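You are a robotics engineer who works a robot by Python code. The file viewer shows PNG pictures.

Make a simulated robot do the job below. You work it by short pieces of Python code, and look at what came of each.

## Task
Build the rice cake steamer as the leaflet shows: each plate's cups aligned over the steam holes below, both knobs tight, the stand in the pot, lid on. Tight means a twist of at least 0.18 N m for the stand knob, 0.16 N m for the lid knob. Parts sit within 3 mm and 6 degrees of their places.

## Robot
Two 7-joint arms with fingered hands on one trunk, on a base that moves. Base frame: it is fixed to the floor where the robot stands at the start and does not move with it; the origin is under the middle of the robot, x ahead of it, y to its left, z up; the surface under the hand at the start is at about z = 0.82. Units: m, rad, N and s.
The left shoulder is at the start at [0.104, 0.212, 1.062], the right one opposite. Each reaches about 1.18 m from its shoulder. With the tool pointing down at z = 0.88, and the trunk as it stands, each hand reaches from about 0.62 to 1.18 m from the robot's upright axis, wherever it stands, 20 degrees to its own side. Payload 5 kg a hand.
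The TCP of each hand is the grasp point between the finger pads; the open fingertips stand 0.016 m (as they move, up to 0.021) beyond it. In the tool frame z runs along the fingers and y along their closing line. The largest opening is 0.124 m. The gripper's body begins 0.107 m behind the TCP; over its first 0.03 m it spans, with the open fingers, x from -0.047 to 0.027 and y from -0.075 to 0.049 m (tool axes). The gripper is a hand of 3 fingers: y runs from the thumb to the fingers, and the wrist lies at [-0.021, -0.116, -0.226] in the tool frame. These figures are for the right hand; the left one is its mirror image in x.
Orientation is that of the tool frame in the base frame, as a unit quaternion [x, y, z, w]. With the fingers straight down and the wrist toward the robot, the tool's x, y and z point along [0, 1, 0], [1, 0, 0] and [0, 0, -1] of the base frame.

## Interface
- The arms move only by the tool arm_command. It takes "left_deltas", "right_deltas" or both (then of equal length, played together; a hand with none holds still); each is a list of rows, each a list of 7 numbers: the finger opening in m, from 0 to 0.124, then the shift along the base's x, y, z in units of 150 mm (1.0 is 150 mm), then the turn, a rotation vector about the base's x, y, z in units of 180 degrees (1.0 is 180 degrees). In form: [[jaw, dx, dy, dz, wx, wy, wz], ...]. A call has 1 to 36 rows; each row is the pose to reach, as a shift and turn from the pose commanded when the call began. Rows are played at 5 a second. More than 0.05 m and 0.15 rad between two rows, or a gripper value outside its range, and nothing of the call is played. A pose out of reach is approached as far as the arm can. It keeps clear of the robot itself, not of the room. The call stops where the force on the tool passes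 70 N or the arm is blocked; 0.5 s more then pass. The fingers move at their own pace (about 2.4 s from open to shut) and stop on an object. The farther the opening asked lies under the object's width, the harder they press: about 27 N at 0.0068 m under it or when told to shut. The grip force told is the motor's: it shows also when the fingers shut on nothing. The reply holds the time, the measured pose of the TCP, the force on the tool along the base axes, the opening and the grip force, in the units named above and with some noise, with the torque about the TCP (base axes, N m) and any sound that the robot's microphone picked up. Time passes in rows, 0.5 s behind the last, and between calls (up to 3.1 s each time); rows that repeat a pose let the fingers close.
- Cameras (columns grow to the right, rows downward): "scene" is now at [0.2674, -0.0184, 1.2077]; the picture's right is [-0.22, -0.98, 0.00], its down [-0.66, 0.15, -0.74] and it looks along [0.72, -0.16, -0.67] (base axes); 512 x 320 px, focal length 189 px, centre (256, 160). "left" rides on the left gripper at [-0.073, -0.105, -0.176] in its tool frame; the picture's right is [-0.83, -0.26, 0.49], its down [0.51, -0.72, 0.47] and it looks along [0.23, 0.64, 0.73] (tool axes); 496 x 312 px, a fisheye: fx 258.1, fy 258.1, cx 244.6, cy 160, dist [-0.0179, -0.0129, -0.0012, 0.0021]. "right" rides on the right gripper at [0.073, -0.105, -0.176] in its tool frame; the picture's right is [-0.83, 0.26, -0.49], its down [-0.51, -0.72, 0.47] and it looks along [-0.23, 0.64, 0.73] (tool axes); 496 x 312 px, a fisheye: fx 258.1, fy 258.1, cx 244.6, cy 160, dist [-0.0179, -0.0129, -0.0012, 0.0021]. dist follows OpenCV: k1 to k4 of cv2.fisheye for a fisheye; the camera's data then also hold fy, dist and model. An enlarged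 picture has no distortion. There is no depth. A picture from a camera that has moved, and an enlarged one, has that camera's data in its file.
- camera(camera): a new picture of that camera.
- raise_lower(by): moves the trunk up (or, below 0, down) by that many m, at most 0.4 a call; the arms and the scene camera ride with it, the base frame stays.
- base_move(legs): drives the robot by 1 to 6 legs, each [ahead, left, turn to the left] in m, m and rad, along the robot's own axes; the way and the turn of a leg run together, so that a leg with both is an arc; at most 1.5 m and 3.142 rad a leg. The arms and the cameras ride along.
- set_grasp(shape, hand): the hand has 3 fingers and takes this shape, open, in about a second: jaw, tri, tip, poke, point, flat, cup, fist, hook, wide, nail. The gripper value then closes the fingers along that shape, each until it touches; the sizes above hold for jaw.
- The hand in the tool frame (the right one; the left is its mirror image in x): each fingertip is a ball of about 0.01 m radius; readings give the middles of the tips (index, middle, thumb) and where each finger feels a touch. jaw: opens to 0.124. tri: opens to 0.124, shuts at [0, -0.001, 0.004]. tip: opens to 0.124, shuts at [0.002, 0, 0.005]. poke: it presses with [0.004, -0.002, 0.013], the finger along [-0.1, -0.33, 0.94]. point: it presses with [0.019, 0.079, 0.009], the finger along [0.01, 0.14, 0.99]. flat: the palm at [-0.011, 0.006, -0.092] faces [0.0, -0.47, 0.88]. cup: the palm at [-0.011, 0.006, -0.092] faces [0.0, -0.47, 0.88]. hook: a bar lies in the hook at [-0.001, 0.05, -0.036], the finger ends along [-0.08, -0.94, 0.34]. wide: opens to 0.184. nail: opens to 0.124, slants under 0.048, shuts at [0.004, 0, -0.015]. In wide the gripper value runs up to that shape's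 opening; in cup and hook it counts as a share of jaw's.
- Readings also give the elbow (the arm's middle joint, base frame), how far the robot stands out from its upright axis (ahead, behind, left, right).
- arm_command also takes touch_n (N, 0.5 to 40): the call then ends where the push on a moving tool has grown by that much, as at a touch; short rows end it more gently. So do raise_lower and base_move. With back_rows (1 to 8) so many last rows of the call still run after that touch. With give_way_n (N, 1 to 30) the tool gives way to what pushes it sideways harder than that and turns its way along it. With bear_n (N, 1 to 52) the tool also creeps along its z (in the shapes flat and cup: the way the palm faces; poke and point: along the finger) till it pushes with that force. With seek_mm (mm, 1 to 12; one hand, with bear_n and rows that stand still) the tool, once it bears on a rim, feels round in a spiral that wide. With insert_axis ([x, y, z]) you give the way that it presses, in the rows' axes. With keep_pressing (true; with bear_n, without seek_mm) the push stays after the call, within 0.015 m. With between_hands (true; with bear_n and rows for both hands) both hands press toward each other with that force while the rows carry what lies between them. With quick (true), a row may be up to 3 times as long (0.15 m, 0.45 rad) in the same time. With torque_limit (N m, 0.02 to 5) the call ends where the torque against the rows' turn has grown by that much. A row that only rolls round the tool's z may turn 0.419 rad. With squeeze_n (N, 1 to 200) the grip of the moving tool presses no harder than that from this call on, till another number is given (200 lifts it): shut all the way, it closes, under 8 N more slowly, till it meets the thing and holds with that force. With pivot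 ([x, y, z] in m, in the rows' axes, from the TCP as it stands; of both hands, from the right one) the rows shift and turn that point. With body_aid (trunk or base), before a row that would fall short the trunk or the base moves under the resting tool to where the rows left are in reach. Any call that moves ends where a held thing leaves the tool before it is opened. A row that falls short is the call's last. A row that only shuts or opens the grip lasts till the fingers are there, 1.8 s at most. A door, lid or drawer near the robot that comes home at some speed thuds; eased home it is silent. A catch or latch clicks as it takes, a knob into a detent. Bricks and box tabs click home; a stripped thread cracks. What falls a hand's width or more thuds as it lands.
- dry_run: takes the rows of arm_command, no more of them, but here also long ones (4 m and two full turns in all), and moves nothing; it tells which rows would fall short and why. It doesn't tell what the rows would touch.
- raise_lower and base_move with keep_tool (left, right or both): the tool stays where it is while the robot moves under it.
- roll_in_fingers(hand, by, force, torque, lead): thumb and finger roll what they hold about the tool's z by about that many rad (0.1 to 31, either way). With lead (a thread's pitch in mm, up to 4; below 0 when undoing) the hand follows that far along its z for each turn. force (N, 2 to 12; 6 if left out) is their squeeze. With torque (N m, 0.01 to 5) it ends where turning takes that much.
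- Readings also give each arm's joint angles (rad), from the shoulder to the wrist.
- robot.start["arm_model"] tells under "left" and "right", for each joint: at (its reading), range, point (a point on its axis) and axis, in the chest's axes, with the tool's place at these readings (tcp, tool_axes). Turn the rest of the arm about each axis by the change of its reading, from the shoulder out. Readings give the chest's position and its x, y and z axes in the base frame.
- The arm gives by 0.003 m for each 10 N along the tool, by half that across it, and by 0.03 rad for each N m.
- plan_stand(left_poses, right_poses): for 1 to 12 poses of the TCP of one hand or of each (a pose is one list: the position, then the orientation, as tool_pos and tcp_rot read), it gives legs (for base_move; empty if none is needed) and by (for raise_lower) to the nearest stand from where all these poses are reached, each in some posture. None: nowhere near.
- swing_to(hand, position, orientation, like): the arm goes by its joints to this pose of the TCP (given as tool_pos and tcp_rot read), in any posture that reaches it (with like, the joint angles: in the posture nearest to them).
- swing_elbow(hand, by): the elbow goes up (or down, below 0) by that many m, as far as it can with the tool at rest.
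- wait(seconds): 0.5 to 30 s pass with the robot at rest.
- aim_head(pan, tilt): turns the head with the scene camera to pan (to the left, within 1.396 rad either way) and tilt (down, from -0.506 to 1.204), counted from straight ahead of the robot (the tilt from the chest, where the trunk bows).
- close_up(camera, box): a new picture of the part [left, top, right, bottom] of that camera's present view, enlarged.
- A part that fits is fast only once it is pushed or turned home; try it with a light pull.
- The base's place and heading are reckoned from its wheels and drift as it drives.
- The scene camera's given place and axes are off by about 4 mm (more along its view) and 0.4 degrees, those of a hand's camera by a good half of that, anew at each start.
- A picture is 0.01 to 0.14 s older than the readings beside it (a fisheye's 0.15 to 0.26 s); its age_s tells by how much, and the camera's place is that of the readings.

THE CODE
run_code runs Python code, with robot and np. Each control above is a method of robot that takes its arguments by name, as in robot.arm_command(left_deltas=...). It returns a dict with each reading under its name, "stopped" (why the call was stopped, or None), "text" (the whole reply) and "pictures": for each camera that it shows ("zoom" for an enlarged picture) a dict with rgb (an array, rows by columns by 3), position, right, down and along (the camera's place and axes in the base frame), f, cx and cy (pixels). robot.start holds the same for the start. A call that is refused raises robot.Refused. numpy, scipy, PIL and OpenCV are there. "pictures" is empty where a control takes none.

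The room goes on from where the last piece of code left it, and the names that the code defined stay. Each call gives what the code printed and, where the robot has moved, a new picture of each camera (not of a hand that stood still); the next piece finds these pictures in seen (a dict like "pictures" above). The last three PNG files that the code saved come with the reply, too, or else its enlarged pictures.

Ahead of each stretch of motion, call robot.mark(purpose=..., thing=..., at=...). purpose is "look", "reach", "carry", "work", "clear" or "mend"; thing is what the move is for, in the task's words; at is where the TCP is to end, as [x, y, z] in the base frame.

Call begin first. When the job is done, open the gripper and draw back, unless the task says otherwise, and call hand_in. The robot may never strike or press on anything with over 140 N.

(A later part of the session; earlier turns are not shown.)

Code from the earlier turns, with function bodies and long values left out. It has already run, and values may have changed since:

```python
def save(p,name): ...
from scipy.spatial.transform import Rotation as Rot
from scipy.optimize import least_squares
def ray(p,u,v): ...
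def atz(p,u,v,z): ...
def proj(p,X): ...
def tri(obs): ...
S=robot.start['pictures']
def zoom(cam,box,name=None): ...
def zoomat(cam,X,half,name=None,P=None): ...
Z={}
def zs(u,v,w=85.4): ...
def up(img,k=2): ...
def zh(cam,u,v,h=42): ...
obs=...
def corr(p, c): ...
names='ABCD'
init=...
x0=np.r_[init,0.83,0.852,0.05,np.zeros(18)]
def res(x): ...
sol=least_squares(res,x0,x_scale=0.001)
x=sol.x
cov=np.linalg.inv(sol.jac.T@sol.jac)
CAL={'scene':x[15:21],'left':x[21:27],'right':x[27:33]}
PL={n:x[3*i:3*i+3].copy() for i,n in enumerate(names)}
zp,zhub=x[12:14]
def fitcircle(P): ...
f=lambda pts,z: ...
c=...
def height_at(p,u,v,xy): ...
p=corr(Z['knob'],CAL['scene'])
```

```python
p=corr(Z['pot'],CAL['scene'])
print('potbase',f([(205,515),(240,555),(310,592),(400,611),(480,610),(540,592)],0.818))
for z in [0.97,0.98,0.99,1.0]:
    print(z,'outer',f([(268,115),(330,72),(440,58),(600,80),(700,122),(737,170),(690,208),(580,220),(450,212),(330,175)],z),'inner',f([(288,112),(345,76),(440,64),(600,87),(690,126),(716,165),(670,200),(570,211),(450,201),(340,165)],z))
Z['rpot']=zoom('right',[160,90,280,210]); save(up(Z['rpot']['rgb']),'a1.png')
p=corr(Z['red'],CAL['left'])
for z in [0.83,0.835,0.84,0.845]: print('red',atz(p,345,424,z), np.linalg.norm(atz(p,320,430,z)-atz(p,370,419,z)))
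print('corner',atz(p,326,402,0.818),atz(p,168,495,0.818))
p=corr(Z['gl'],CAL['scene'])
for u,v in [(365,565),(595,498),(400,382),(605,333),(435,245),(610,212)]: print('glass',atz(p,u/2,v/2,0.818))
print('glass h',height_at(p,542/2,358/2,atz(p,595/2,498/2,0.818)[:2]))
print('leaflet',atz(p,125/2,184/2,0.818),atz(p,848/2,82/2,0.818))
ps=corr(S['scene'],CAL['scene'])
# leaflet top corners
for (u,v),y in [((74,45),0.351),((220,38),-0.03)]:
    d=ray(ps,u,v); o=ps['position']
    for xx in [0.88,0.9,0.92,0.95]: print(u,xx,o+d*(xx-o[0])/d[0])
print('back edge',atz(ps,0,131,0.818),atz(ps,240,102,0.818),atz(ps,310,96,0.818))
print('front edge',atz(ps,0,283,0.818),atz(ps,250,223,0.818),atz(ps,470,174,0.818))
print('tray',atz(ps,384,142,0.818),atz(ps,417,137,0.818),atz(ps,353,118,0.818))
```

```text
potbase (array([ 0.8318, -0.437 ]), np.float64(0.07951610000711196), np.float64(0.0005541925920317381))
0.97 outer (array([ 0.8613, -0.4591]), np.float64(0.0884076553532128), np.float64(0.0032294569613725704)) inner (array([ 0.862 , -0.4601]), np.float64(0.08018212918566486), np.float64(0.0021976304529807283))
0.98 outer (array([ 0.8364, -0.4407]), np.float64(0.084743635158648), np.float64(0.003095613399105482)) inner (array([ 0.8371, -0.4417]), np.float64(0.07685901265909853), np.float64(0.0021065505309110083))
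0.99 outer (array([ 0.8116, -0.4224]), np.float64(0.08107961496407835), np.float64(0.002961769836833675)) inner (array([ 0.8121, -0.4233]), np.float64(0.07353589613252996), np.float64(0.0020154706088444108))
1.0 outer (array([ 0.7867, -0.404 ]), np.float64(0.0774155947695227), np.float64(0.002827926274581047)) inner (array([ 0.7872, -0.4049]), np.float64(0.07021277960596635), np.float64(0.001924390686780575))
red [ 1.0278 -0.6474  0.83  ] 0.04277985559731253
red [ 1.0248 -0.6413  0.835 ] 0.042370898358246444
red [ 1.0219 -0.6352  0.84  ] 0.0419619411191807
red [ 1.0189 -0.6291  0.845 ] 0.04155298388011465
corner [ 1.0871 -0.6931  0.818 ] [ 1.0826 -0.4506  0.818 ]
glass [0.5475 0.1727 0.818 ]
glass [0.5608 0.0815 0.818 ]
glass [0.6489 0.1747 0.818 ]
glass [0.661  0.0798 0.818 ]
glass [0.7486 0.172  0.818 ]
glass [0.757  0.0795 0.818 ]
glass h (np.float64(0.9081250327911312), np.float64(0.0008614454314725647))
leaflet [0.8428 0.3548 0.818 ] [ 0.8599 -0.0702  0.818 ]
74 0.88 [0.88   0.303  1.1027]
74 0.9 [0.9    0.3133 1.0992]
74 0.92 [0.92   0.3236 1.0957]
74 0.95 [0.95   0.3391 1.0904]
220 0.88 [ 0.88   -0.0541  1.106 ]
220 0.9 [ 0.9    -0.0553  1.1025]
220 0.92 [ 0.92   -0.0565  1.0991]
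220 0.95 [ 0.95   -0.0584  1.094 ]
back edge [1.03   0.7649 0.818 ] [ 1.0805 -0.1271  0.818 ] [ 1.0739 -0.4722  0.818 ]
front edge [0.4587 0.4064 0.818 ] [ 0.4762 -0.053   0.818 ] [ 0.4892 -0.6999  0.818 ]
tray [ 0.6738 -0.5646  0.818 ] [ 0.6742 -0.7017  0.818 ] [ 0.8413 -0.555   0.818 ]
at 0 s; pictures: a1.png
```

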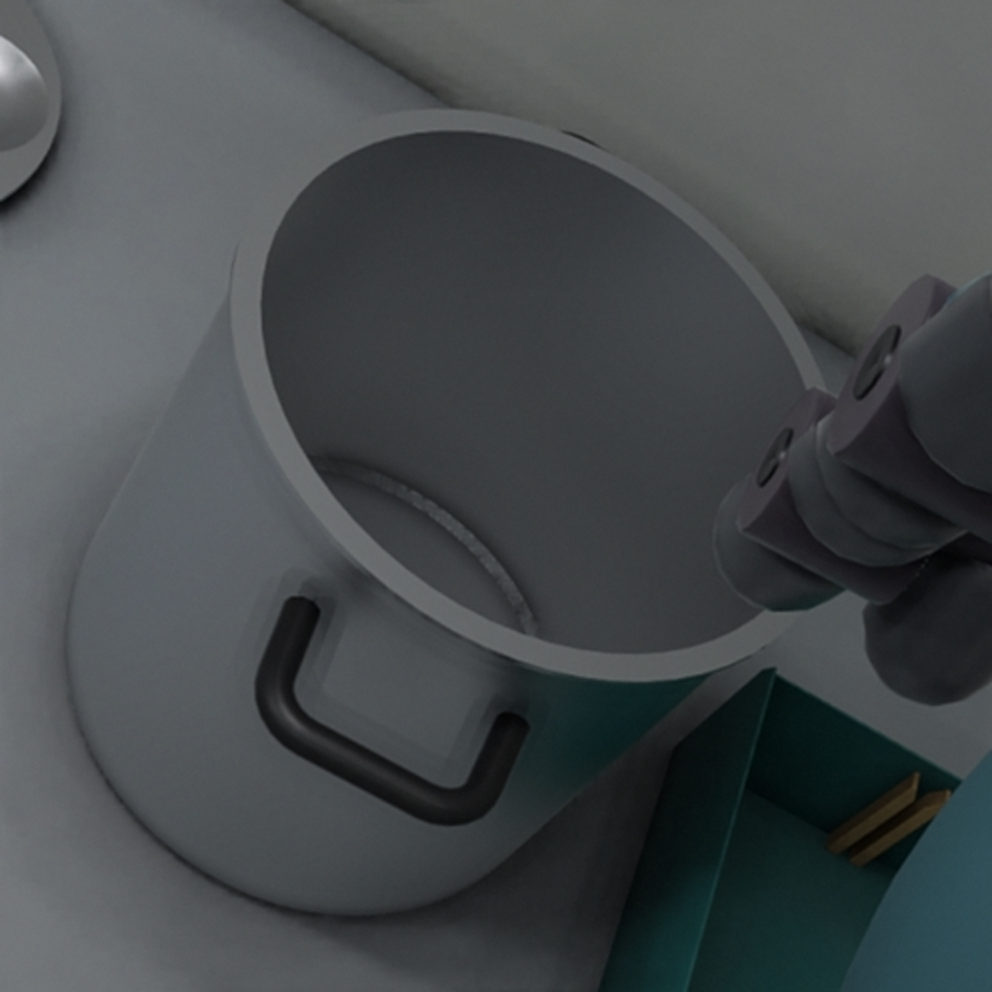

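```python
p=corr(Z['rpot'],CAL['right'])
for z in [0.975,0.98,0.985]:
    print(z,'outer',f([(230,300),(290,160),(440,109),(620,155),(760,290),(640,681),(480,643),(330,537),(250,410)],z),'inner',f([(261,300),(310,175),(450,131),(610,175),(750,305),(640,654),(480,611),(330,494),(275,390)],z))
AM=robot.start['arm_model']
last=robot.start
def chest(r=None):
    r=r or last
    return np.array(r['chest position']),np.array(r['chest axes']).T
def fk(hand,q,ch=None,full=False):
    m=AM[hand]; R=np.eye(3); t=np.zeros(3); pts=[]; axs=[]
    for i in range(7):
        a=np.array(m['axis'][i]); a/=np.linalg.norm(a); P=np.array(m['point'][i])
        pts.append(R@P+t); axs.append(R@a)
        Ri=Rot.from_rotvec(a*(q[i]-m['at'][i])).as_matrix()
        t=R@(P-Ri@P)+t; R=R@Ri
    cp,cR=ch or chest()
    pos=cp+cR@(R@np.array(m['tcp'])+t); Rt=cR@R@np.array(m['tool_axes']).T
    if full: return pos,Rt,cp+np.array(pts)@cR.T,np.array(axs)@cR.T
    return pos,Rt
for h in ['left','right']:
    a=fk(h,last[h+'_joint angles'],full=True); print(a[0],last[h+'_tool_pos']); print(a[1]); print(a[2])
R0=np.array([[0,1,0],[1,0,0],[0,0,-1.]])
def Rdown(yaw,pitch=0,roll=0):
    # yaw about base z (deg); pitch about tool x, roll about tool y
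    return Rot.from_euler('z',yaw,degrees=True).as_matrix()@R0@Rot.from_euler('xy',[pitch,roll],degrees=True).as_matrix()
def ik(hand,pos,Rt,q0,ch=None,w=0.02):
    rg=np.array(AM[hand]['range']); q0=np.clip(np.array(q0),rg[:,0]+1e-3,rg[:,1]-1e-3)
    def e(q):
        p,R=fk(hand,q,ch)
        return np.r_[(p-pos)*10,Rot.from_matrix(R@Rt.T).as_rotvec()*3,w*(q-q0)]
    s=least_squares(e,q0,bounds=(rg[:,0],rg[:,1]))
    return s.x,np.linalg.norm(s.fun[:3])/10,np.linalg.norm(s.fun[3:6])/3,np.minimum(s.x-rg[:,0],rg[:,1]-s.x)
def rows_to(hand,pos,Rt,jaw,r=None):
    r=r or last
    p0=np.array(r[hand+'_tool_pos']); Rc=Rot.from_quat(r[hand+'_tcp_rot']).as_matrix()
    return [jaw]+list((np.array(pos)-p0)/0.15)+list(Rot.from_matrix(Rt@Rc.T).as_rotvec()/np.pi)
def dry(hand,poses):
    rows=[[float(v) for v in rows_to(hand,p,R,0.06)] for p,R in poses]
    return robot.dry_run(**{hand+'_deltas':rows})['text']
print(dry('right',[([0.6,-0.443,1.0],Rdown(0)),([0.598,-0.443,0.85],Rdown(0))]))
print(dry('right',[([0.568,-0.053,1.0],Rdown(30)),([0.568,-0.053,0.85],Rdown(30))]))
print(dry('left',[([0.97,0.47,1.2],Rdown(20)),([0.97,0.47,0.95],Rdown(20))]))
```

```text
0.975 outer (array([ 0.8366, -0.4347]), np.float64(0.08487992036980155), np.float64(0.0023714718114599687)) inner (array([ 0.8365, -0.4344]), np.float64(0.07719841455508265), np.float64(0.001441908645909512))
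0.98 outer (array([ 0.8318, -0.4339]), np.float64(0.08371619109910466), np.float64(0.0023389582187310354)) inner (array([ 0.8317, -0.4336]), np.float64(0.07614000104246973), np.float64(0.0014221396441254641))
0.985 outer (array([ 0.8269, -0.4331]), np.float64(0.08255246182840675), np.float64(0.0023064446260040034)) inner (array([ 0.8268, -0.4327]), np.float64(0.07508158752985647), np.float64(0.0014023706423420823))
[0.8232 0.0624 1.1779] [0.8235, 0.0629, 1.1782]
[[-0.0005  1.     -0.    ]
 [ 1.      0.0005  0.0009]
 [ 0.0009 -0.     -1.    ]]
[[0.1044 0.1281 1.0616]
 [0.1044 0.2119 1.0616]
 [0.221  0.2855 1.1013]
 [0.5068 0.4274 1.209 ]
 [0.5908 0.3301 1.2779]
 [0.7074 0.0835 1.4035]
 [0.7405 0.0836 1.3596]]
[ 0.5838 -0.4484  1.163 ] [0.584, -0.4487, 1.163]
[[-0.0014  1.     -0.0003]
 [ 1.      0.0014  0.0005]
 [ 0.0005 -0.0002 -1.    ]]
[[ 0.1044 -0.1278  1.0616]
 [ 0.1044 -0.2115  1.0616]
 [ 0.1496 -0.3468  1.0454]
 [ 0.2759 -0.6589  1.0368]
 [ 0.3505 -0.6182  1.1554]
 [ 0.4682 -0.4701  1.3885]
 [ 0.5012 -0.47    1.3446]]
every row is in reach
right fingertips at the last pose, as now bent (base frame): [[0.669, -0.434, 0.846], [0.67, -0.459, 0.845], [0.526, -0.443, 0.848]]
every row is in reach
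right fingertips at the last pose, as now bent (base frame): [[0.625, -0.01, 0.846], [0.638, -0.031, 0.845], [0.505, -0.089, 0.848]]
every row is in reach
left fingertips at the last pose, as now bent (base frame): [[1.04, 0.485, 0.946], [1.031, 0.509, 0.945], [0.902, 0.445, 0.948]]
at 0 s; pictures: scene
```

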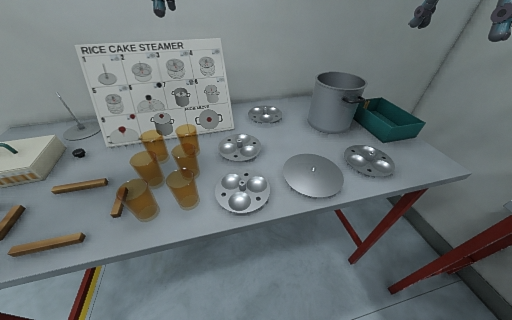

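```python
def scan(hand,pos,yaws,pitch=0):
    q=np.array(last[hand+'_joint angles']); out=[]
    for y in yaws:
        best=None
        for q0 in [q,np.array([1.6,0.6,-0.9 if hand=='left' else -0.6,1.6,-1.7,1.5,-2.2])]:
            s=ik(hand,np.array(pos),Rdown(y,pitch),q0)
            sc=(s[1]<0.003 and s[2]<0.02, s[3].min())
            if best is None or sc>best[0]: best=(sc,s)
        s=best[1]; el=fk(hand,s[0],full=True)[2][3]
        out.append(f"{y}:{'ok' if best[0][0] else 'NO'}({s[3].min():.2f},j{s[3].argmin()},ez{el[2]:.2f})")
    print(hand,pos,' '.join(out))
for pos in [(0.568,-0.053,0.85),(0.743,-0.073,0.85),(0.935,-0.208,0.85),(0.598,-0.443,0.85),(0.76,-0.24,0.87),(0.76,-0.24,1.0),(0.583,-0.253,0.85),(0.833,-0.439,1.02),(1.022,-0.636,0.835)]:
    scan('right',pos,[-60,-30,0,30,60,90])
for pos in [(0.971,0.472,0.94),(0.81,0.414,0.835),(0.76,-0.24,0.95),(0.833,-0.439,1.15),(0.833,-0.439,0.97),(0.568,-0.053,0.85),(0.743,-0.073,0.85)]:
    scan('left',pos,[-90,-60,-30,0,30,60])
```

```text
right (0.568, -0.053, 0.85) -60:ok(0.00,j5,ez1.15) -30:ok(0.00,j5,ez1.07) 0:ok(0.00,j5,ez0.88) 30:ok(0.07,j3,ez0.87) 60:ok(0.10,j6,ez0.86) 90:NO(0.00,j0,ez1.30)
right (0.743, -0.073, 0.85) -60:ok(0.00,j5,ez1.09) -30:ok(0.00,j5,ez0.95) 0:ok(0.25,j5,ez0.89) 30:ok(0.39,j6,ez0.88) 60:NO(0.00,j6,ez1.13) 90:NO(0.00,j2,ez1.32)
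right (0.935, -0.208, 0.85) -60:ok(0.04,j5,ez0.96) -30:ok(0.31,j5,ez0.94) 0:ok(0.52,j6,ez0.93) 30:ok(0.00,j6,ez1.03) 60:NO(0.00,j6,ez1.20) 90:NO(0.00,j2,ez1.25)
right (0.598, -0.443, 0.85) -60:ok(0.02,j5,ez0.97) -30:ok(0.18,j3,ez1.05) 0:ok(0.24,j3,ez1.09) 30:NO(0.00,j6,ez1.17) 60:ok(0.07,j1,ez1.40) 90:NO(0.00,j5,ez0.84)
right (0.76, -0.24, 0.87) -60:ok(0.00,j5,ez1.05) -30:ok(0.07,j5,ez0.91) 0:ok(0.40,j5,ez0.91) 30:ok(0.11,j6,ez0.90) 60:NO(0.00,j6,ez1.22) 90:NO(0.00,j2,ez1.27)
right (0.76, -0.24, 1.0) -60:ok(0.00,j5,ez1.16) -30:ok(0.00,j5,ez1.02) 0:ok(0.23,j5,ez0.97) 30:ok(0.13,j6,ez0.96) 60:NO(0.00,j6,ez1.07) 90:NO(0.00,j5,ez0.91)
right (0.583, -0.253, 0.85) -60:ok(0.00,j5,ez1.09) -30:ok(0.00,j5,ez0.93) 0:ok(0.03,j3,ez0.93) 30:ok(0.13,j3,ez0.96) 60:NO(0.00,j6,ez1.16) 90:NO(0.00,j5,ez0.81)
right (0.833, -0.439, 1.02) -60:ok(0.00,j5,ez1.06) -30:ok(0.19,j5,ez1.00) 0:ok(0.25,j6,ez0.99) 30:NO(0.00,j6,ez1.12) 60:NO(0.00,j0,ez1.20) 90:NO(0.00,j5,ez0.93)
right (1.022, -0.636, 0.835) -60:ok(0.36,j4,ez1.02) -30:ok(0.27,j6,ez1.00) 0:NO(0.00,j6,ez1.08) 30:NO(0.00,j6,ez1.15) 60:NO(0.00,j2,ez1.16) 90:NO(0.00,j4,ez1.02)
left (0.971, 0.472, 0.94) -90:NO(0.00,j2,ez1.07) -60:NO(0.00,j2,ez1.25) -30:NO(0.00,j6,ez1.15) 0:ok(0.13,j6,ez1.07) 30:ok(0.67,j5,ez1.09) 60:ok(0.40,j5,ez1.10)
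left (0.81, 0.414, 0.835) -90:NO(0.00,j2,ez1.19) -60:NO(0.00,j6,ez1.20) -30:NO(0.00,j6,ez1.13) 0:ok(0.54,j6,ez1.05) 30:ok(0.63,j5,ez1.05) 60:ok(0.28,j5,ez1.05)
left (0.76, -0.24, 0.95) -90:NO(0.00,j6,ez1.16) -60:ok(0.14,j6,ez1.06) -30:ok(0.58,j1,ez1.10) 0:ok(0.39,j5,ez1.12) 30:ok(0.11,j5,ez1.13) 60:ok(0.00,j5,ez1.18)
left (0.833, -0.439, 1.15) -90:NO(0.00,j6,ez1.20) -60:NO(0.00,j6,ez1.21) -30:NO(0.00,j1,ez1.25) 0:NO(0.00,j1,ez1.25) 30:NO(0.00,j1,ez1.26) 60:NO(0.00,j1,ez1.26)
left (0.833, -0.439, 0.97) -90:NO(0.00,j6,ez1.16) -60:NO(0.00,j6,ez1.13) -30:ok(0.08,j1,ez1.12) 0:NO(0.00,j1,ez1.15) 30:NO(0.00,j1,ez1.15) 60:NO(0.00,j1,ez1.15)
left (0.568, -0.053, 0.85) -90:NO(0.00,j6,ez1.22) -60:ok(0.24,j3,ez1.03) -30:ok(0.16,j3,ez1.04) 0:ok(0.17,j3,ez1.04) 30:ok(0.00,j5,ez1.09) 60:ok(0.00,j5,ez1.15)
left (0.743, -0.073, 0.85) -90:NO(0.00,j6,ez1.28) -60:ok(0.06,j6,ez1.01) -30:ok(0.59,j3,ez1.04) 0:ok(0.44,j5,ez1.05) 30:ok(0.12,j5,ez1.05) 60:ok(0.00,j5,ez1.10)
at 0 s; pictures: none, as the robot has not moved
```

```python
robot.mark(purpose='reach',thing='stand',at=[0.971,0.472,0.94])
r=robot.raise_lower(by=0.16,keep_tool='both'); last=r; print(r['text'])
```

```text
time: 3.1
left_tool_pos: [0.8232, 0.0628, 1.1773]
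left_tcp_rot: [0.707, 0.707, 0.0, 0.0]
left_force: [0.3, 0.1, 0.2]
left_ft_torque: [0.0, 0.05, -0.01]
left_gripper_width: 0.1236
left_grasp_force: 0.0
left_shape: jaw
left_fingertips: [[-0.0085, 0.0717, 0.0038], [0.0156, 0.0714, 0.0043], [-0.0001, -0.0718, 0.002]]
left_joint angles: [2.265, 0.597, -1.429, 1.672, -1.957, 1.489, -2.079]
left_elbow: [0.4869, 0.4519, 1.2938]
right_tool_pos: [0.5825, -0.4482, 1.161]
right_tcp_rot: [0.707, 0.707, -0.001, -0.001]
right_force: [-0.2, 0.7, -0.1]
right_ft_torque: [-0.02, -0.01, 0.0]
right_gripper_width: 0.1234
right_grasp_force: 0.0
right_shape: jaw
right_fingertips: [[0.0086, 0.0712, 0.0047], [-0.0159, 0.0721, 0.0048], [-0.0003, -0.0718, 0.0023]]
right_joint angles: [1.304, 1.527, -0.353, 2.155, -1.719, 1.428, -2.536]
right_elbow: [0.1226, -0.6893, 1.214]
trunk travel left (down, up): [-0.41, 0.153]
robot x, y, heading: [0.001, -0.0022, -0.001]
stands out: [0.919, 0.268, 0.535, 0.771]
chest position: [0.0594, -0.0, 1.2245]
chest axes: [[0.8738, 0.0, -0.4863], [0.0, 1.0, 0.0], [0.4863, 0.0, 0.8738]]
head pan, tilt: [-0.222, 0.74]
at 3 s; pictures: scene
```

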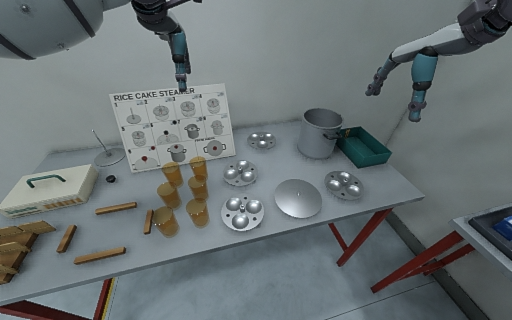

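```python
S2=seen['scene']; print({a:b for a,b in S2.items() if a!='rgb'})
def zx(X,w=85.4,P=None):
    P=P or robot.camera(camera='scene')['pictures']['scene']
    u,v=proj(P,X)[0]; h=w*320/512
    u=np.clip(u,w/2,512-w/2); v=np.clip(v,h/2,320-h/2)
    return zs(u,v,w)
Z['stand2']=zx([0.94,0.46,0.865],96,S2)
for n in 'ABCD': Z[n+'2']=zx(np.r_[PL[n][:2],0.835],P=S2)
Z['lid2']=zx([0.583,-0.253,0.83],P=S2); Z['pot2']=zx([0.833,-0.437,0.91],96,P=S2)
save(up(Z['stand2']['rgb']),'a1.png')
save(np.vstack([np.hstack([Z['A2']['rgb'],Z['B2']['rgb']]),np.hstack([Z['C2']['rgb'],Z['D2']['rgb']])]),'a2.png')
save(np.vstack([up(Z['pot2']['rgb']),up(Z['lid2']['rgb'])]),'a3.png')
```

```text
{'position': array([ 0.2262, -0.0184,  1.3707]), 'right': array([-0.2191, -0.9757,  0.    ]), 'down': array([-0.6583,  0.1478, -0.7381]), 'along': array([ 0.7202, -0.1617, -0.6747]), 'f': 189.0, 'cx': 256.0, 'cy': 160.0, 'age_s': 0.042}
at 3 s; pictures: a1.png, a2.png, a3.png
```

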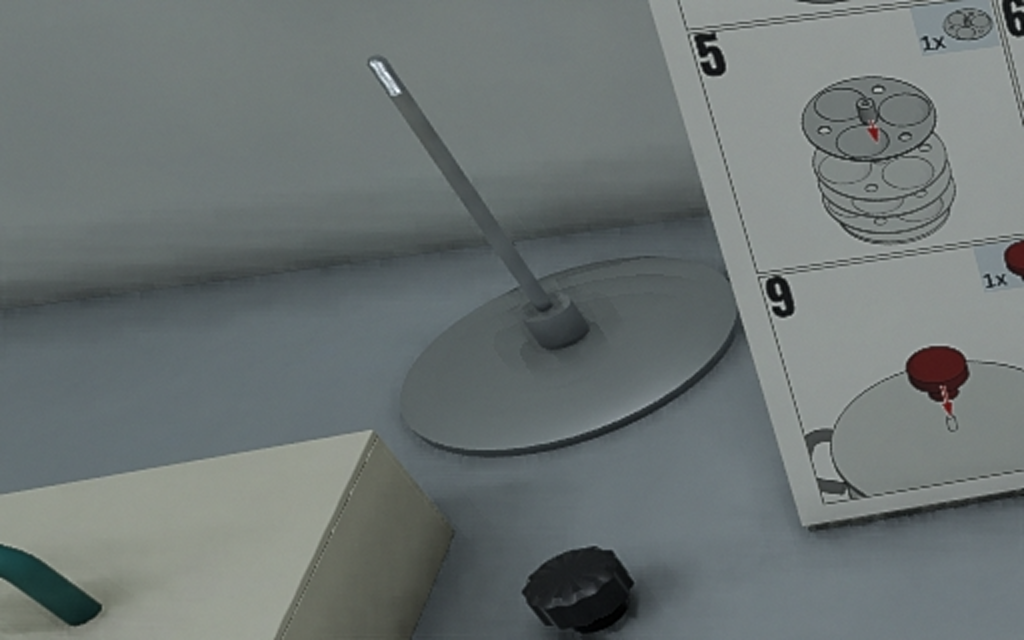

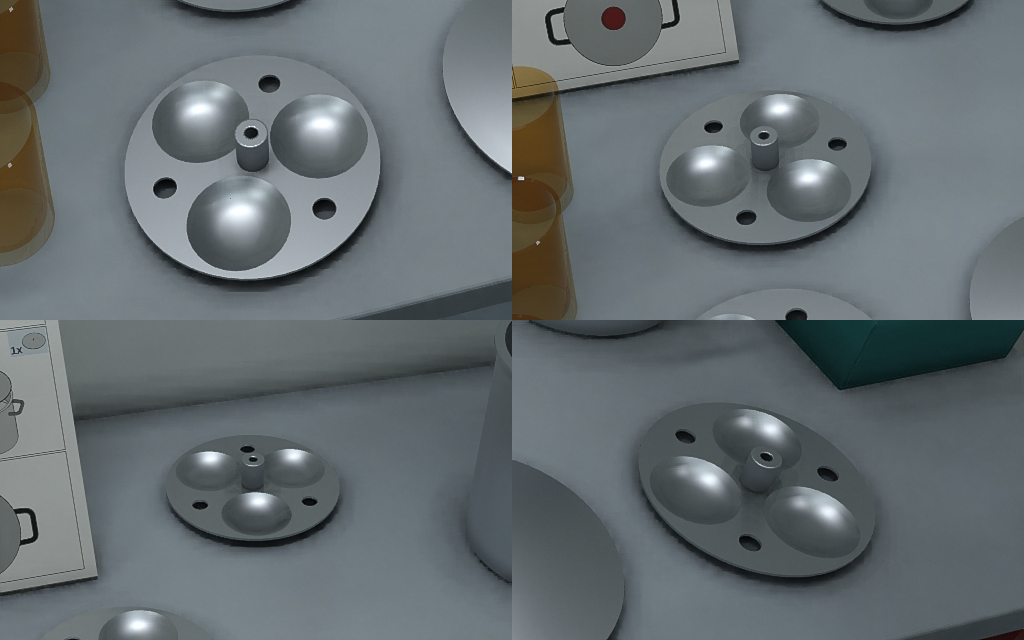

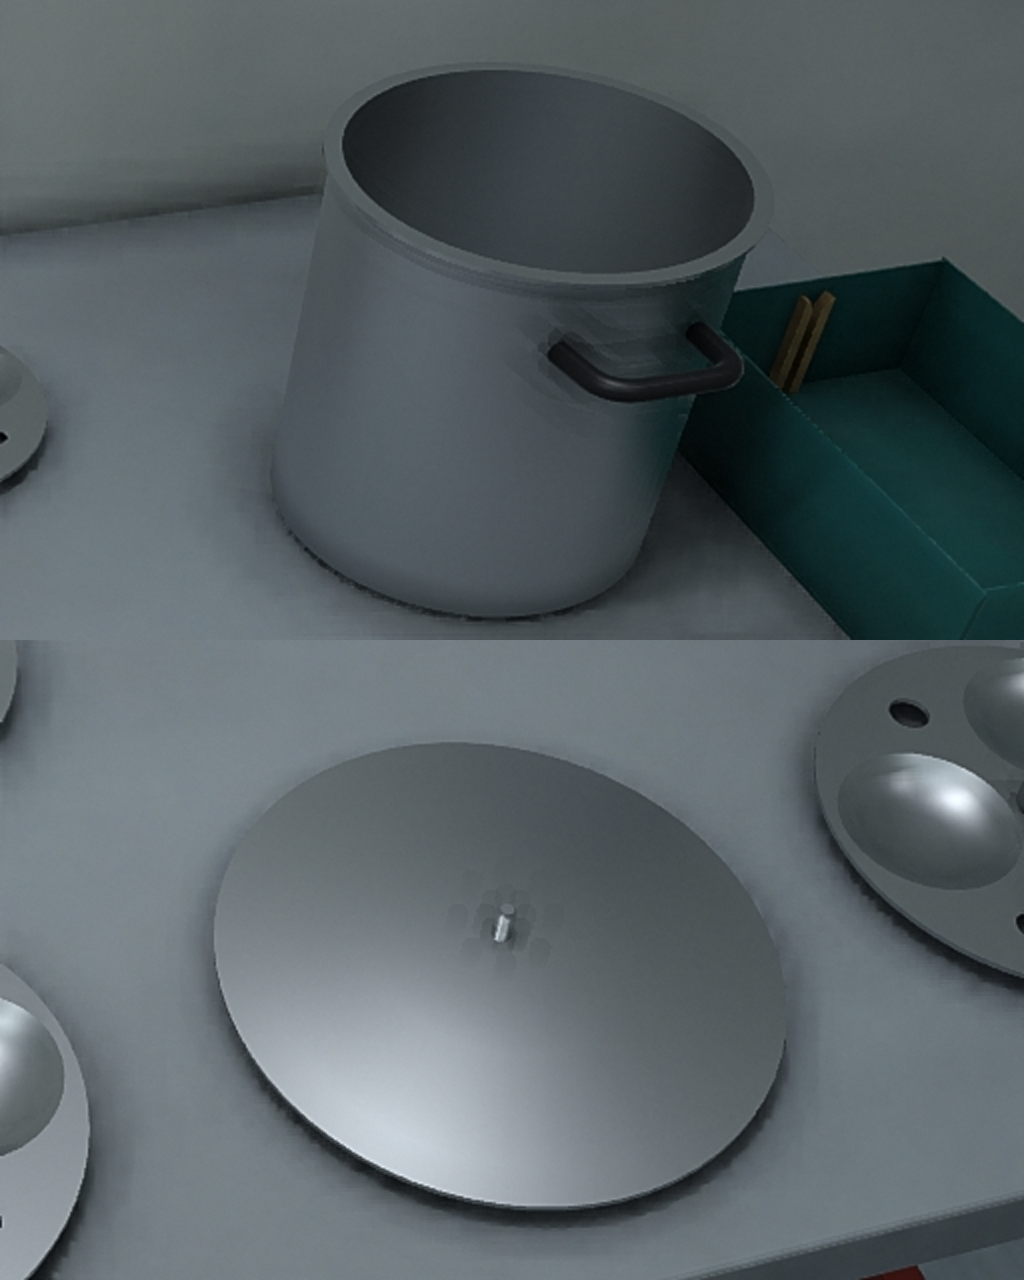

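```python
obs+=[('scene','A2','A',(251,132.5),[(269,84),(165,188),(324,209)],1),
('scene','B2','B',(251.7,135),[(201.5,127),(325,144),(234,218)],1),
('scene','C2','C',(253,139.5),[(247,129.5),(200,185.5),(309.5,182)],1),
('scene','D2','D',(254,137),[(173,117),(316,154),(238,223)],1)]
LM={'rod':[('scene','stand',101.5,35),('scene','stand2',188,30.5)],
'leafc':[('scene','stand',344,298),('scene','stand2',403,264.5)],
'boxb':[('scene','stand',149.5,298.5),('scene','stand2',227,266.5)],
'boxt':[('scene','stand',95.5,236),('scene','stand2',186.5,216)],
'stud':[('scene','lid',262,115),('scene','lid2',253.5,135),('right','rlid',304,196)],
'trayc':[('scene','D',342,59.5),('scene','D2',327,69)]}
def bundle(verbose=True):
    global CAL,PL,zp,zhub,LMX,rh
    ks=list(LM)
    l0=np.concatenate([tri([(corr(Z[k],CAL[c]),u,v) for c,k,u,v in LM[n]])[0] for n in ks])
    x0=np.r_[np.concatenate([PL[n] for n in names]),zp,zhub,0.05,CAL['scene'],CAL['left'],CAL['right'],l0]
    def rr(x):
        cam={'scene':x[15:21],'left':x[21:27],'right':x[27:33]}; out=list(res(x))
        for i,n in enumerate(ks):
            for c,k,u,v in LM[n]: out+=list((proj(corr(Z[k],cam[c]),x[33+3*i:36+3*i])[0]-[u,v])/0.8)
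        return np.array(out)
    s=least_squares(rr,x0,x_scale=0.001); x=s.x; sd=np.sqrt(np.diag(np.linalg.inv(s.jac.T@s.jac)))
    CAL={'scene':x[15:21],'left':x[21:27],'right':x[27:33]}; PL={n:x[3*i:3*i+3].copy() for i,n in enumerate(names)}; zp,zhub,rh=x[12:15]
    LMX={n:x[33+3*i:36+3*i].copy() for i,n in enumerate(ks)}
    if verbose:
        print('rms',np.sqrt(np.mean(s.fun**2)),np.abs(s.fun).max())
        for i,n in enumerate(names): print(n,x[3*i:3*i+2],round(np.degrees(x[3*i+2])%120,1),sd[3*i:3*i+2])
        print('zp,zhub,rh',x[12:15],sd[12:15]); print(x[15:33].reshape(3,6))
        for i,n in enumerate(ks): print(n,LMX[n],sd[33+3*i:36+3*i])
bundle()
print([ (y,) for y in []])
for pos in [(0.568,-0.053,0.85),(0.743,-0.073,0.85),(0.935,-0.208,0.85),(0.598,-0.443,0.85),(0.76,-0.24,0.87),(0.76,-0.24,1.0)]:
    scan('right',pos,[-60,-40,-20,0,20,40,60])
for pos in [(0.971,0.472,0.94),(0.81,0.414,0.835),(0.76,-0.24,0.95)]:
    scan('left',pos,[-60,-40,-20,0,20,40,60])
```

```text
rms 0.41888490162133707 1.3378151047647822
A [ 0.5679 -0.0534] 99.4 [0.0018 0.0016]
B [ 0.7422 -0.0736] 36.6 [0.0019 0.0016]
C [ 0.933  -0.2084] 110.8 [0.0021 0.0018]
D [ 0.5976 -0.4416] 26.0 [0.0019 0.0017]
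zp,zhub,rh [0.8315 0.8557 0.0499] [0.002  0.002  0.0001]
[[-0.0002  0.0014 -0.0067  0.0001  0.0042 -0.0041]
 [ 0.0019 -0.0003 -0.0011 -0.0006  0.0015  0.0001]
 [-0.0007 -0.0021  0.0015  0.0036 -0.0007  0.0034]]
rod [0.9642 0.4645 0.9644] [0.0039 0.0029 0.0023]
leafc [0.843  0.3514 0.8177] [0.0044 0.003  0.0035]
boxb [0.8624 0.4749 0.8232] [0.0041 0.0033 0.0031]
boxt [0.8635 0.4759 0.8743] [0.0038 0.003  0.0027]
stud [ 0.5823 -0.2527  0.8512] [0.0018 0.0016 0.002 ]
trayc [ 0.6653 -0.5521  0.8239] [0.003  0.0034 0.003 ]
[]
right (0.568, -0.053, 0.85) -60:ok(0.00,j5,ez1.15) -40:ok(0.00,j5,ez1.10) -20:ok(0.00,j5,ez0.95) 0:ok(0.14,j4,ez0.95) 20:ok(0.17,j3,ez0.96) 40:ok(0.22,j3,ez0.97) 60:ok(0.00,j6,ez0.99)
right (0.743, -0.073, 0.85) -60:ok(0.00,j5,ez1.08) -40:ok(0.05,j5,ez0.99) -20:ok(0.17,j4,ez0.98) 0:ok(0.25,j4,ez0.98) 20:ok(0.42,j4,ez0.98) 40:ok(0.12,j6,ez0.99) 60:NO(0.00,j6,ez1.31)
right (0.935, -0.208, 0.85) -60:ok(0.20,j4,ez1.05) -40:ok(0.21,j4,ez1.04) -20:ok(0.28,j4,ez1.03) 0:ok(0.44,j4,ez1.03) 20:ok(0.06,j6,ez1.03) 40:NO(0.00,j6,ez1.24) 60:NO(0.00,j6,ez1.33)
right (0.598, -0.443, 0.85) -60:ok(0.24,j5,ez1.08) -40:ok(0.29,j3,ez1.13) -20:ok(0.30,j3,ez1.17) 0:ok(0.35,j3,ez1.19) 20:ok(0.16,j6,ez1.20) 40:ok(0.28,j1,ez1.44) 60:ok(0.17,j1,ez1.45)
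right (0.76, -0.24, 0.87) -60:ok(0.00,j5,ez1.02) -40:ok(0.20,j5,ez1.01) -20:ok(0.28,j4,ez1.01) 0:ok(0.42,j4,ez1.01) 20:ok(0.30,j6,ez1.02) 40:ok(0.00,j6,ez1.23) 60:NO(0.00,j2,ez1.35)
right (0.76, -0.24, 1.0) -60:ok(0.00,j5,ez1.17) -40:ok(0.04,j5,ez1.07) -20:ok(0.26,j5,ez1.07) 0:ok(0.47,j5,ez1.06) 20:ok(0.30,j6,ez1.06) 40:NO(0.00,j6,ez1.26) 60:NO(0.00,j6,ez1.39)
left (0.971, 0.472, 0.94) -60:NO(0.00,j2,ez1.33) -40:NO(0.00,j6,ez1.32) -20:NO(0.00,j6,ez1.24) 0:ok(0.12,j6,ez1.17) 20:ok(0.63,j6,ez1.19) 40:ok(0.68,j4,ez1.19) 60:ok(0.60,j5,ez1.19)
left (0.81, 0.414, 0.835) -60:NO(0.00,j2,ez1.30) -40:NO(0.00,j6,ez1.31) -20:ok(0.01,j6,ez1.16) 0:ok(0.63,j6,ez1.17) 20:ok(0.55,j4,ez1.16) 40:ok(0.50,j4,ez1.16) 60:ok(0.49,j5,ez1.15)
left (0.76, -0.24, 0.95) -60:ok(0.10,j6,ez1.15) -40:ok(0.60,j1,ez1.18) -20:ok(0.56,j1,ez1.19) 0:ok(0.48,j1,ez1.19) 20:ok(0.33,j5,ez1.20) 40:ok(0.16,j5,ez1.19) 60:ok(0.02,j5,ez1.19)
at 3 s; pictures: none, as the robot has not moved
```

```python
from scipy.spatial.transform import Slerp
from scipy.ndimage import gaussian_filter1d
def pose(hand,r=None):
    r=r or last
    return np.array(r[hand+'_tool_pos']),Rot.from_quat(r[hand+'_tcp_rot']).as_matrix()
JAW={'left':0.124,'right':0.124}
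def make_rows(hand,wps,step=0.04,astep=0.12,round_=0.03,n=None,ease=True):
    # wps: list of (pos,R or None,jaw or None); rounded corners, eased ends
    p0,Rc=pose(hand); P=[p0]; Rs=[Rc]; J=[JAW[hand]]
    for w in wps:
        P.append(np.array(w[0],float)); Rs.append(w[1] if len(w)>1 and w[1] is not None else Rs[-1]); J.append(w[2] if len(w)>2 and w[2] is not None else J[-1])
    L=[max(np.linalg.norm(P[i+1]-P[i])/step,Rot.from_matrix(Rs[i+1]@Rs[i].T).magnitude()/astep,1e-3) for i in range(len(P)-1)]
    s=np.r_[0,np.cumsum(L)]; N=600; t=np.linspace(0,s[-1],N)
    D=np.c_[[np.interp(t,s,np.array(P)[:,k]) for k in range(3)]].T-p0
    RV=(Slerp(s,Rot.from_matrix(np.array(Rs)))(t)*Rot.from_matrix(Rc).inv()).as_rotvec()
    A=np.c_[np.interp(t,s,J),D,RV]
    if len(wps)>1 and round_>0:
        sg=round_/step/s[-1]*N*0.6
        pad=N-1; E=np.vstack([2*A[0]-A[:0:-1],A,2*A[-1]-A[-2::-1]]); A2=gaussian_filter1d(E,sg,axis=0)[pad:pad+N]; A2[0]=A[0]; A2[-1]=A[-1]; A=A2
    if n is None: n=int(np.ceil(s[-1]))+(2 if ease and s[-1]>1.5 else 0)
    n=max(n,1)
    v=np.ones(n)
    if ease and n>=4: v[0]=v[-1]=0.35; v[1]=v[-2]=0.75
    u=np.cumsum(v)/v.sum()*s[-1]
    B=np.c_[[np.interp(u,t,A[:,k]) for k in range(7)]].T
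    B[:,0]=np.clip(B[:,0],0,0.184); B[:,1:4]/=0.15; B[:,4:]/=np.pi
    return [[float(round(x,6)) for x in b] for b in B]
def brief(r,hands=('left','right')):
    print('t',r['time'],'stopped:',r['stopped'])
    for h in hands:
        p,R=pose(h,r); e=Rot.from_matrix(R@R0.T).as_euler('zyx',degrees=True)
        print(h,p,'yaw/tilts',np.round(e,1),'F',r[h+'_force'],'T',r[h+'_ft_torque'],'w',r[h+'_gripper_width'],'g',r[h+'_grasp_force'])
        print('   tips',r[h+'_fingertips'],'q',r[h+'_joint angles'],'elbow',r[h+'_elbow'])
    known=('time','left_','right_','trunk','robot x','stands','chest','head pan')
    for l in r['text'].split('\n'):
        if l.strip() and (not l.startswith(known) or any(k in l.split(':')[0] for k in ['touch','feel','mean'])): print('  >',l)
def cmd(hand,rows,quiet=False,**kw):
    global last
    r=robot.arm_command(**{hand+'_deltas':rows},**kw); last=r; JAW[hand]=rows[-1][0]
    if not quiet: brief(r,(hand,))
    return r
def go(hand,wps,step=0.04,astep=0.12,round_=0.03,n=None,dry_=False,quiet=False,ease=True,hold=0,**kw):
    rows=make_rows(hand,wps,step,astep,round_,n,ease); rows+= [rows[-1]]*hold
    if dry_:
        print(len(rows),'rows:',robot.dry_run(**{hand+'_deltas':rows})['text']); return rows
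    return cmd(hand,rows,quiet,**kw)
def shape(hand,s):
    global last
    last=robot.set_grasp(shape=s,hand=hand); JAW[hand]=0.184 if s=='wide' else 0.124; brief(last,(hand,))
c1=corr(S['scene'],CAL['scene']); c2=corr(S2,CAL['scene'])
print(tri([(c1,74,44),(c2,109,93)]),tri([(c1,220,38),(c2,225,84)]))
rod=LMX['rod']
W=[([0.86,0.40,1.17],Rdown(3),0.07),([rod[0]+0.0,rod[1]+0.002,1.07],Rdown(5),0.05),([rod[0],rod[1],0.995],Rdown(5),0.05)]
go('left',W,dry_=True);
```

```text
(array([0.9919, 0.3566, 1.0871]), array([0.0012, 0.0012])) (array([ 0.9886, -0.0632,  1.089 ]), array([0.0016, 0.0016]))
17 rows: every row is in reach
left fingertips at the last pose, as now bent (base frame): [[1.036, 0.461, 0.992], [1.034, 0.486, 0.991], [0.892, 0.458, 0.994]]
at 3 s; pictures: scene
```

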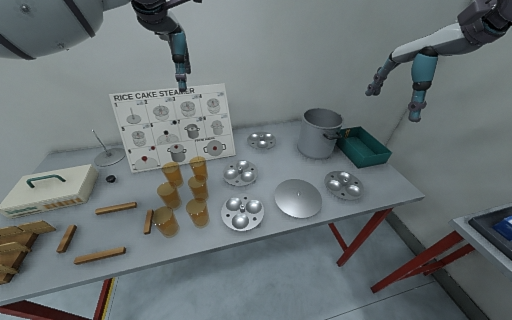

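```python
robot.mark(purpose='reach',thing='stand',at=[0.964,0.465,0.945])
shape('left','tip')
W=[([0.87,0.42,1.17],Rdown(3),0.06),([rod[0]+0.0,rod[1]+0.002,1.08],Rdown(5),0.04),([rod[0],rod[1],0.995],Rdown(5),0.04)]
r=go('left',W)
```

```text
t 4.0 stopped: None
left [0.8227 0.0625 1.1777] yaw/tilts [ 0.  0. -0.] F [0.2, -0.6, 0.3] T [-0.03, 0.01, -0.02] w 0.1164 g 0.2
   tips [[-0.0014, 0.0723, 0.0034], [0.0134, -0.0037, -0.0545], [-0.0001, -0.0718, 0.002]] q [2.267, 0.597, -1.428, 1.672, -1.957, 1.491, -2.079] elbow [0.4866, 0.4497, 1.2983]
t 8.2 stopped: None
left [0.9661 0.4638 0.9945] yaw/tilts [ 5.1 -0.2 -0.1] F [0.1, -0.3, 0.8] T [0.03, 0.03, 0.01] w 0.0403 g 0.0
   tips [[-0.0013, 0.029, 0.0049], [0.0129, -0.0041, -0.0572], [-0.0004, -0.0308, 0.0028]] q [2.012, 0.871, -1.431, 1.138, -1.892, 1.026, -2.73] elbow [0.4109, 0.5558, 1.1983]
  > left joints allow a turn about the tool's z of: [0.175, -1.745]
at 8 s; pictures: scene, left
```

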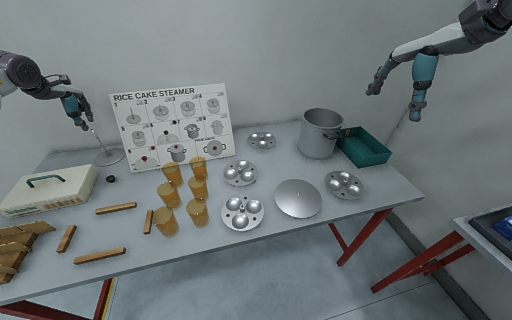

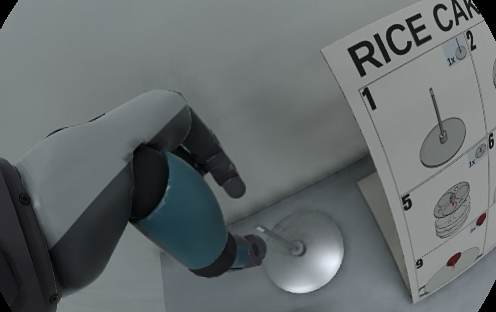

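```python
print(last['text'])
Z['lrod']=zoom('left',[205,165,315,275]); save(up(Z['lrod']['rgb']),'a1.png')
Z['srod']=zx([0.964,0.4645,0.97],P=seen['scene']); save(up(Z['srod']['rgb']),'a2.png')
print(proj(corr(Z['lrod'],CAL['left']),rod)*2,proj(corr(Z['srod'],CAL['scene']),rod)*2)
def tipsw(hand,r=None):
    r=r or last; p,R=pose(hand,r); return p+np.array(r[hand+'_fingertips'])@R.T
print(tipsw('left')); print(proj(corr(Z['lrod'],CAL['left']),tipsw('left'))*2,proj(corr(Z['srod'],CAL['scene']),tipsw('left'))*2)
```

```text
time: 8.2
left_tool_pos: [0.9661, 0.4638, 0.9945]
left_tcp_rot: [0.675, 0.738, 0.001, 0.002]
left_force: [0.1, -0.3, 0.8]
left_ft_torque: [0.03, 0.03, 0.01]
left_gripper_width: 0.0403
left_grasp_force: 0.0
left_shape: tip
left_fingertips: [[-0.0013, 0.029, 0.0049], [0.0129, -0.0041, -0.0572], [-0.0004, -0.0308, 0.0028]]
left_joint angles: [2.012, 0.871, -1.431, 1.138, -1.892, 1.026, -2.73]
left_elbow: [0.4109, 0.5558, 1.1983]
right_tool_pos: [0.5838, -0.4488, 1.1629]
right_tcp_rot: [0.707, 0.707, -0.001, 0.0]
right_force: [0.1, -0.9, -0.8]
right_ft_torque: [-0.04, 0.0, 0.0]
right_gripper_width: 0.1234
right_grasp_force: 0.2
right_shape: jaw
right_fingertips: [[0.0086, 0.0712, 0.0047], [-0.0159, 0.0721, 0.0048], [-0.0003, -0.0718, 0.0023]]
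right_joint angles: [1.3, 1.527, -0.346, 2.155, -1.719, 1.428, -2.536]
right_elbow: [0.1226, -0.6893, 1.214]
left joints allow a turn about the tool's z of: [0.175, -1.745]
trunk travel left (down, up): [-0.41, 0.153]
robot x, y, heading: [0.001, -0.0022, -0.001]
stands out: [1.028, 0.268, 0.635, 0.771]
chest position: [0.0597, -0.0002, 1.2244]
chest axes: [[0.8736, 0.0001, -0.4866], [0.0, 1.0, 0.0001], [0.4866, -0.0001, 0.8736]]
head pan, tilt: [-0.222, 0.74]
[[448.4528 491.3935]] [[526.4205 324.1057]]
[[0.9951 0.4651 0.9897]
 [0.9606 0.4764 1.0517]
 [0.9355 0.4607 0.9916]]
[[ 282.6091  176.9789]
 [-149.4405  280.8124]
 [ 417.7084  674.2597]] [[517.9217 206.66  ]
 [304.8272  84.565 ]
 [450.9906 298.2935]]
at 8 s; pictures: a1.png, a2.png
```

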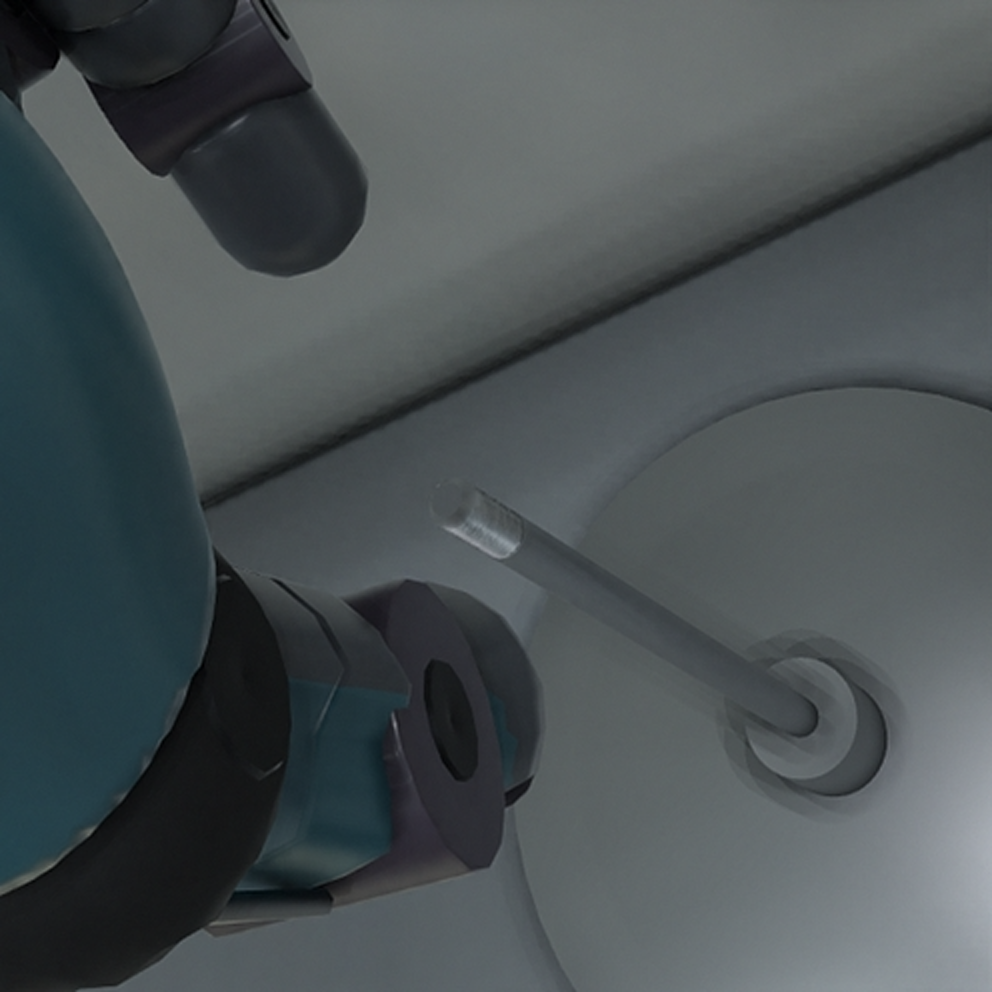

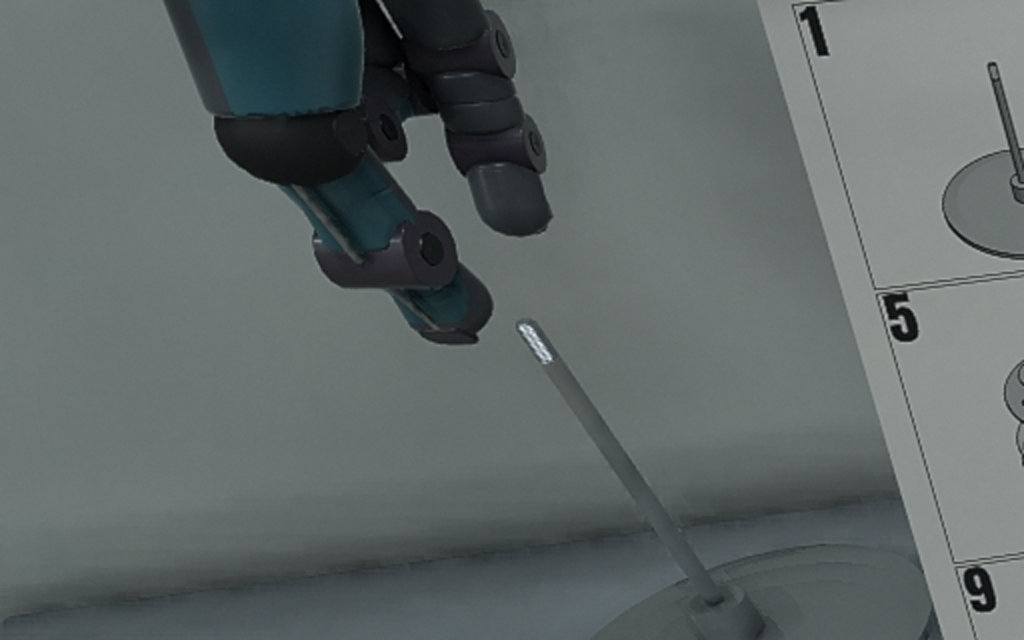

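```python
KN=[('left','lrod',283/2,188/2,tipsw('left')[0],3),('scene','srod',516/2,200/2,tipsw('left')[0],1.5)]
_res0=res
def res(x):
    cam={'scene':x[15:21],'left':x[21:27],'right':x[27:33]}; out=list(_res0(x))
    for c,k,u,v,X,s in KN: out+=list((proj(corr(Z[k],cam[c]),X)[0]-[u,v])/s)
    return np.array(out)
LM['rod']+=[('left','lrod',453/2,503/2),('scene','srod',526.5/2,324/2)]
LM['collar']=[('left','lrod',802/2,717/2),('scene','stand2',546/2,303/2),('scene','stand',425/2,375/2)]
bundle()
rod=LMX['rod']; Rg=Rdown(5)
tgt=np.r_[rod[:2],0.948]-Rg@np.array([-0.0013,-0.0005,0]); print(tgt)
r=go('left',[(tgt,Rg,0.026)],step=0.015)
```

```text
rms 0.4472980280195036 1.3821290864841984
A [ 0.5686 -0.0538] 99.5 [0.0013 0.001 ]
B [ 0.7432 -0.0738] 36.6 [0.0014 0.0009]
C [ 0.9344 -0.2086] 110.9 [0.0016 0.001 ]
D [ 0.5988 -0.4425] 26.1 [0.0016 0.0012]
zp,zhub,rh [0.8297 0.8539 0.05  ] [0.0013 0.0013 0.0001]
[[ 0.0002  0.0023 -0.0054  0.0003  0.0037 -0.0052]
 [ 0.0019 -0.0014  0.0002 -0.0024  0.0015  0.0002]
 [-0.0004 -0.0022  0.003   0.0038 -0.0008  0.0021]]
rod [0.9645 0.4649 0.9627] [0.0011 0.0008 0.0012]
leafc [0.8429 0.3514 0.8162] [0.0041 0.0026 0.0032]
boxb [0.8621 0.4749 0.8217] [0.0036 0.0029 0.0027]
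boxt [0.8633 0.4758 0.8727] [0.0033 0.0026 0.0022]
stud [ 0.5833 -0.2533  0.8494] [0.0015 0.0011 0.0014]
trayc [ 0.6663 -0.5524  0.8226] [0.0029 0.0031 0.0027]
collar [0.9642 0.4642 0.8466] [0.0011 0.0008 0.0012]
[0.9649 0.4662 0.948 ]
t 9.8 stopped: None
left [0.9639 0.4658 0.9481] yaw/tilts [5.  0.4 0.1] F [0.1, 0.0, 0.9] T [0.01, -0.01, 0.01] w 0.027 g 0.0
   tips [[-0.0022, 0.0215, 0.0047], [0.0133, -0.0056, -0.0563], [0.0008, -0.0239, 0.0041]] q [1.957, 0.869, -1.44, 1.131, -1.908, 0.974, -2.721] elbow [0.4116, 0.5515, 1.1758]
  > left joints allow a turn about the tool's z of: [0.175, -1.745]
at 10 s; pictures: scene, left
```

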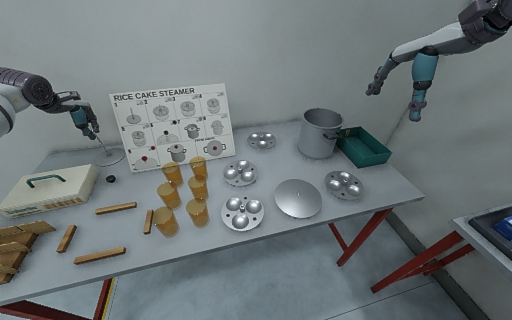

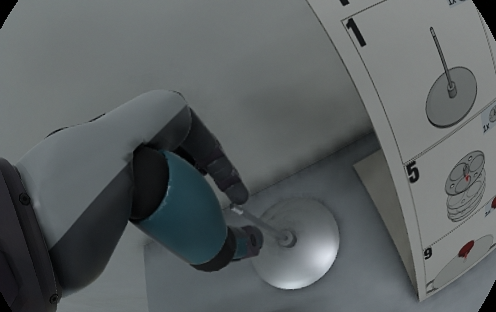

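```python
r=cmd('left',[[0.0,0,0,0,0,0,0]]*2,squeeze_n=12)
a=zoom('left',[205,165,315,275]); b=zx([0.964,0.4645,0.94],P=r['pictures']['scene'])
save(a,'a1.png'); save(up(b['rgb']),'a2.png')
```

```text
t 12.2 stopped: None
left [0.9638 0.4658 0.948 ] yaw/tilts [5.  0.4 0.1] F [0.3, 0.5, 0.6] T [0.01, -0.02, 0.03] w 0.0035 g 9.9
   tips [[-0.0037, 0.0114, 0.0051], [0.0119, -0.0052, -0.0672], [0.0003, -0.0091, 0.0027]] q [1.957, 0.869, -1.44, 1.131, -1.908, 0.974, -2.719] elbow [0.4116, 0.5515, 1.1758]
  > left_mean force: [-0.1, -0.23, 0.0]
  > left_touch: [[-0.0002, 0.0046, 0.0052], -, [-0.0006, -0.001, 0.003]]
  > right_mean force: [-0.13, 0.12, 0.03]
  > left joints allow a turn about the tool's z of: [0.175, -1.745]
Traceback (most recent call last):
  File "code21", line 3, in <module>
    a=zoom('left',[205,165,315,275]); b=zx([0.964,0.4645,0.94],P=r['pictures']['scene'])
                                                                 ~~~~~~~~~~~~~^^^^^^^^^
KeyError: 'scene'
at 12 s; pictures: scene, left, 055_zoom.png
```

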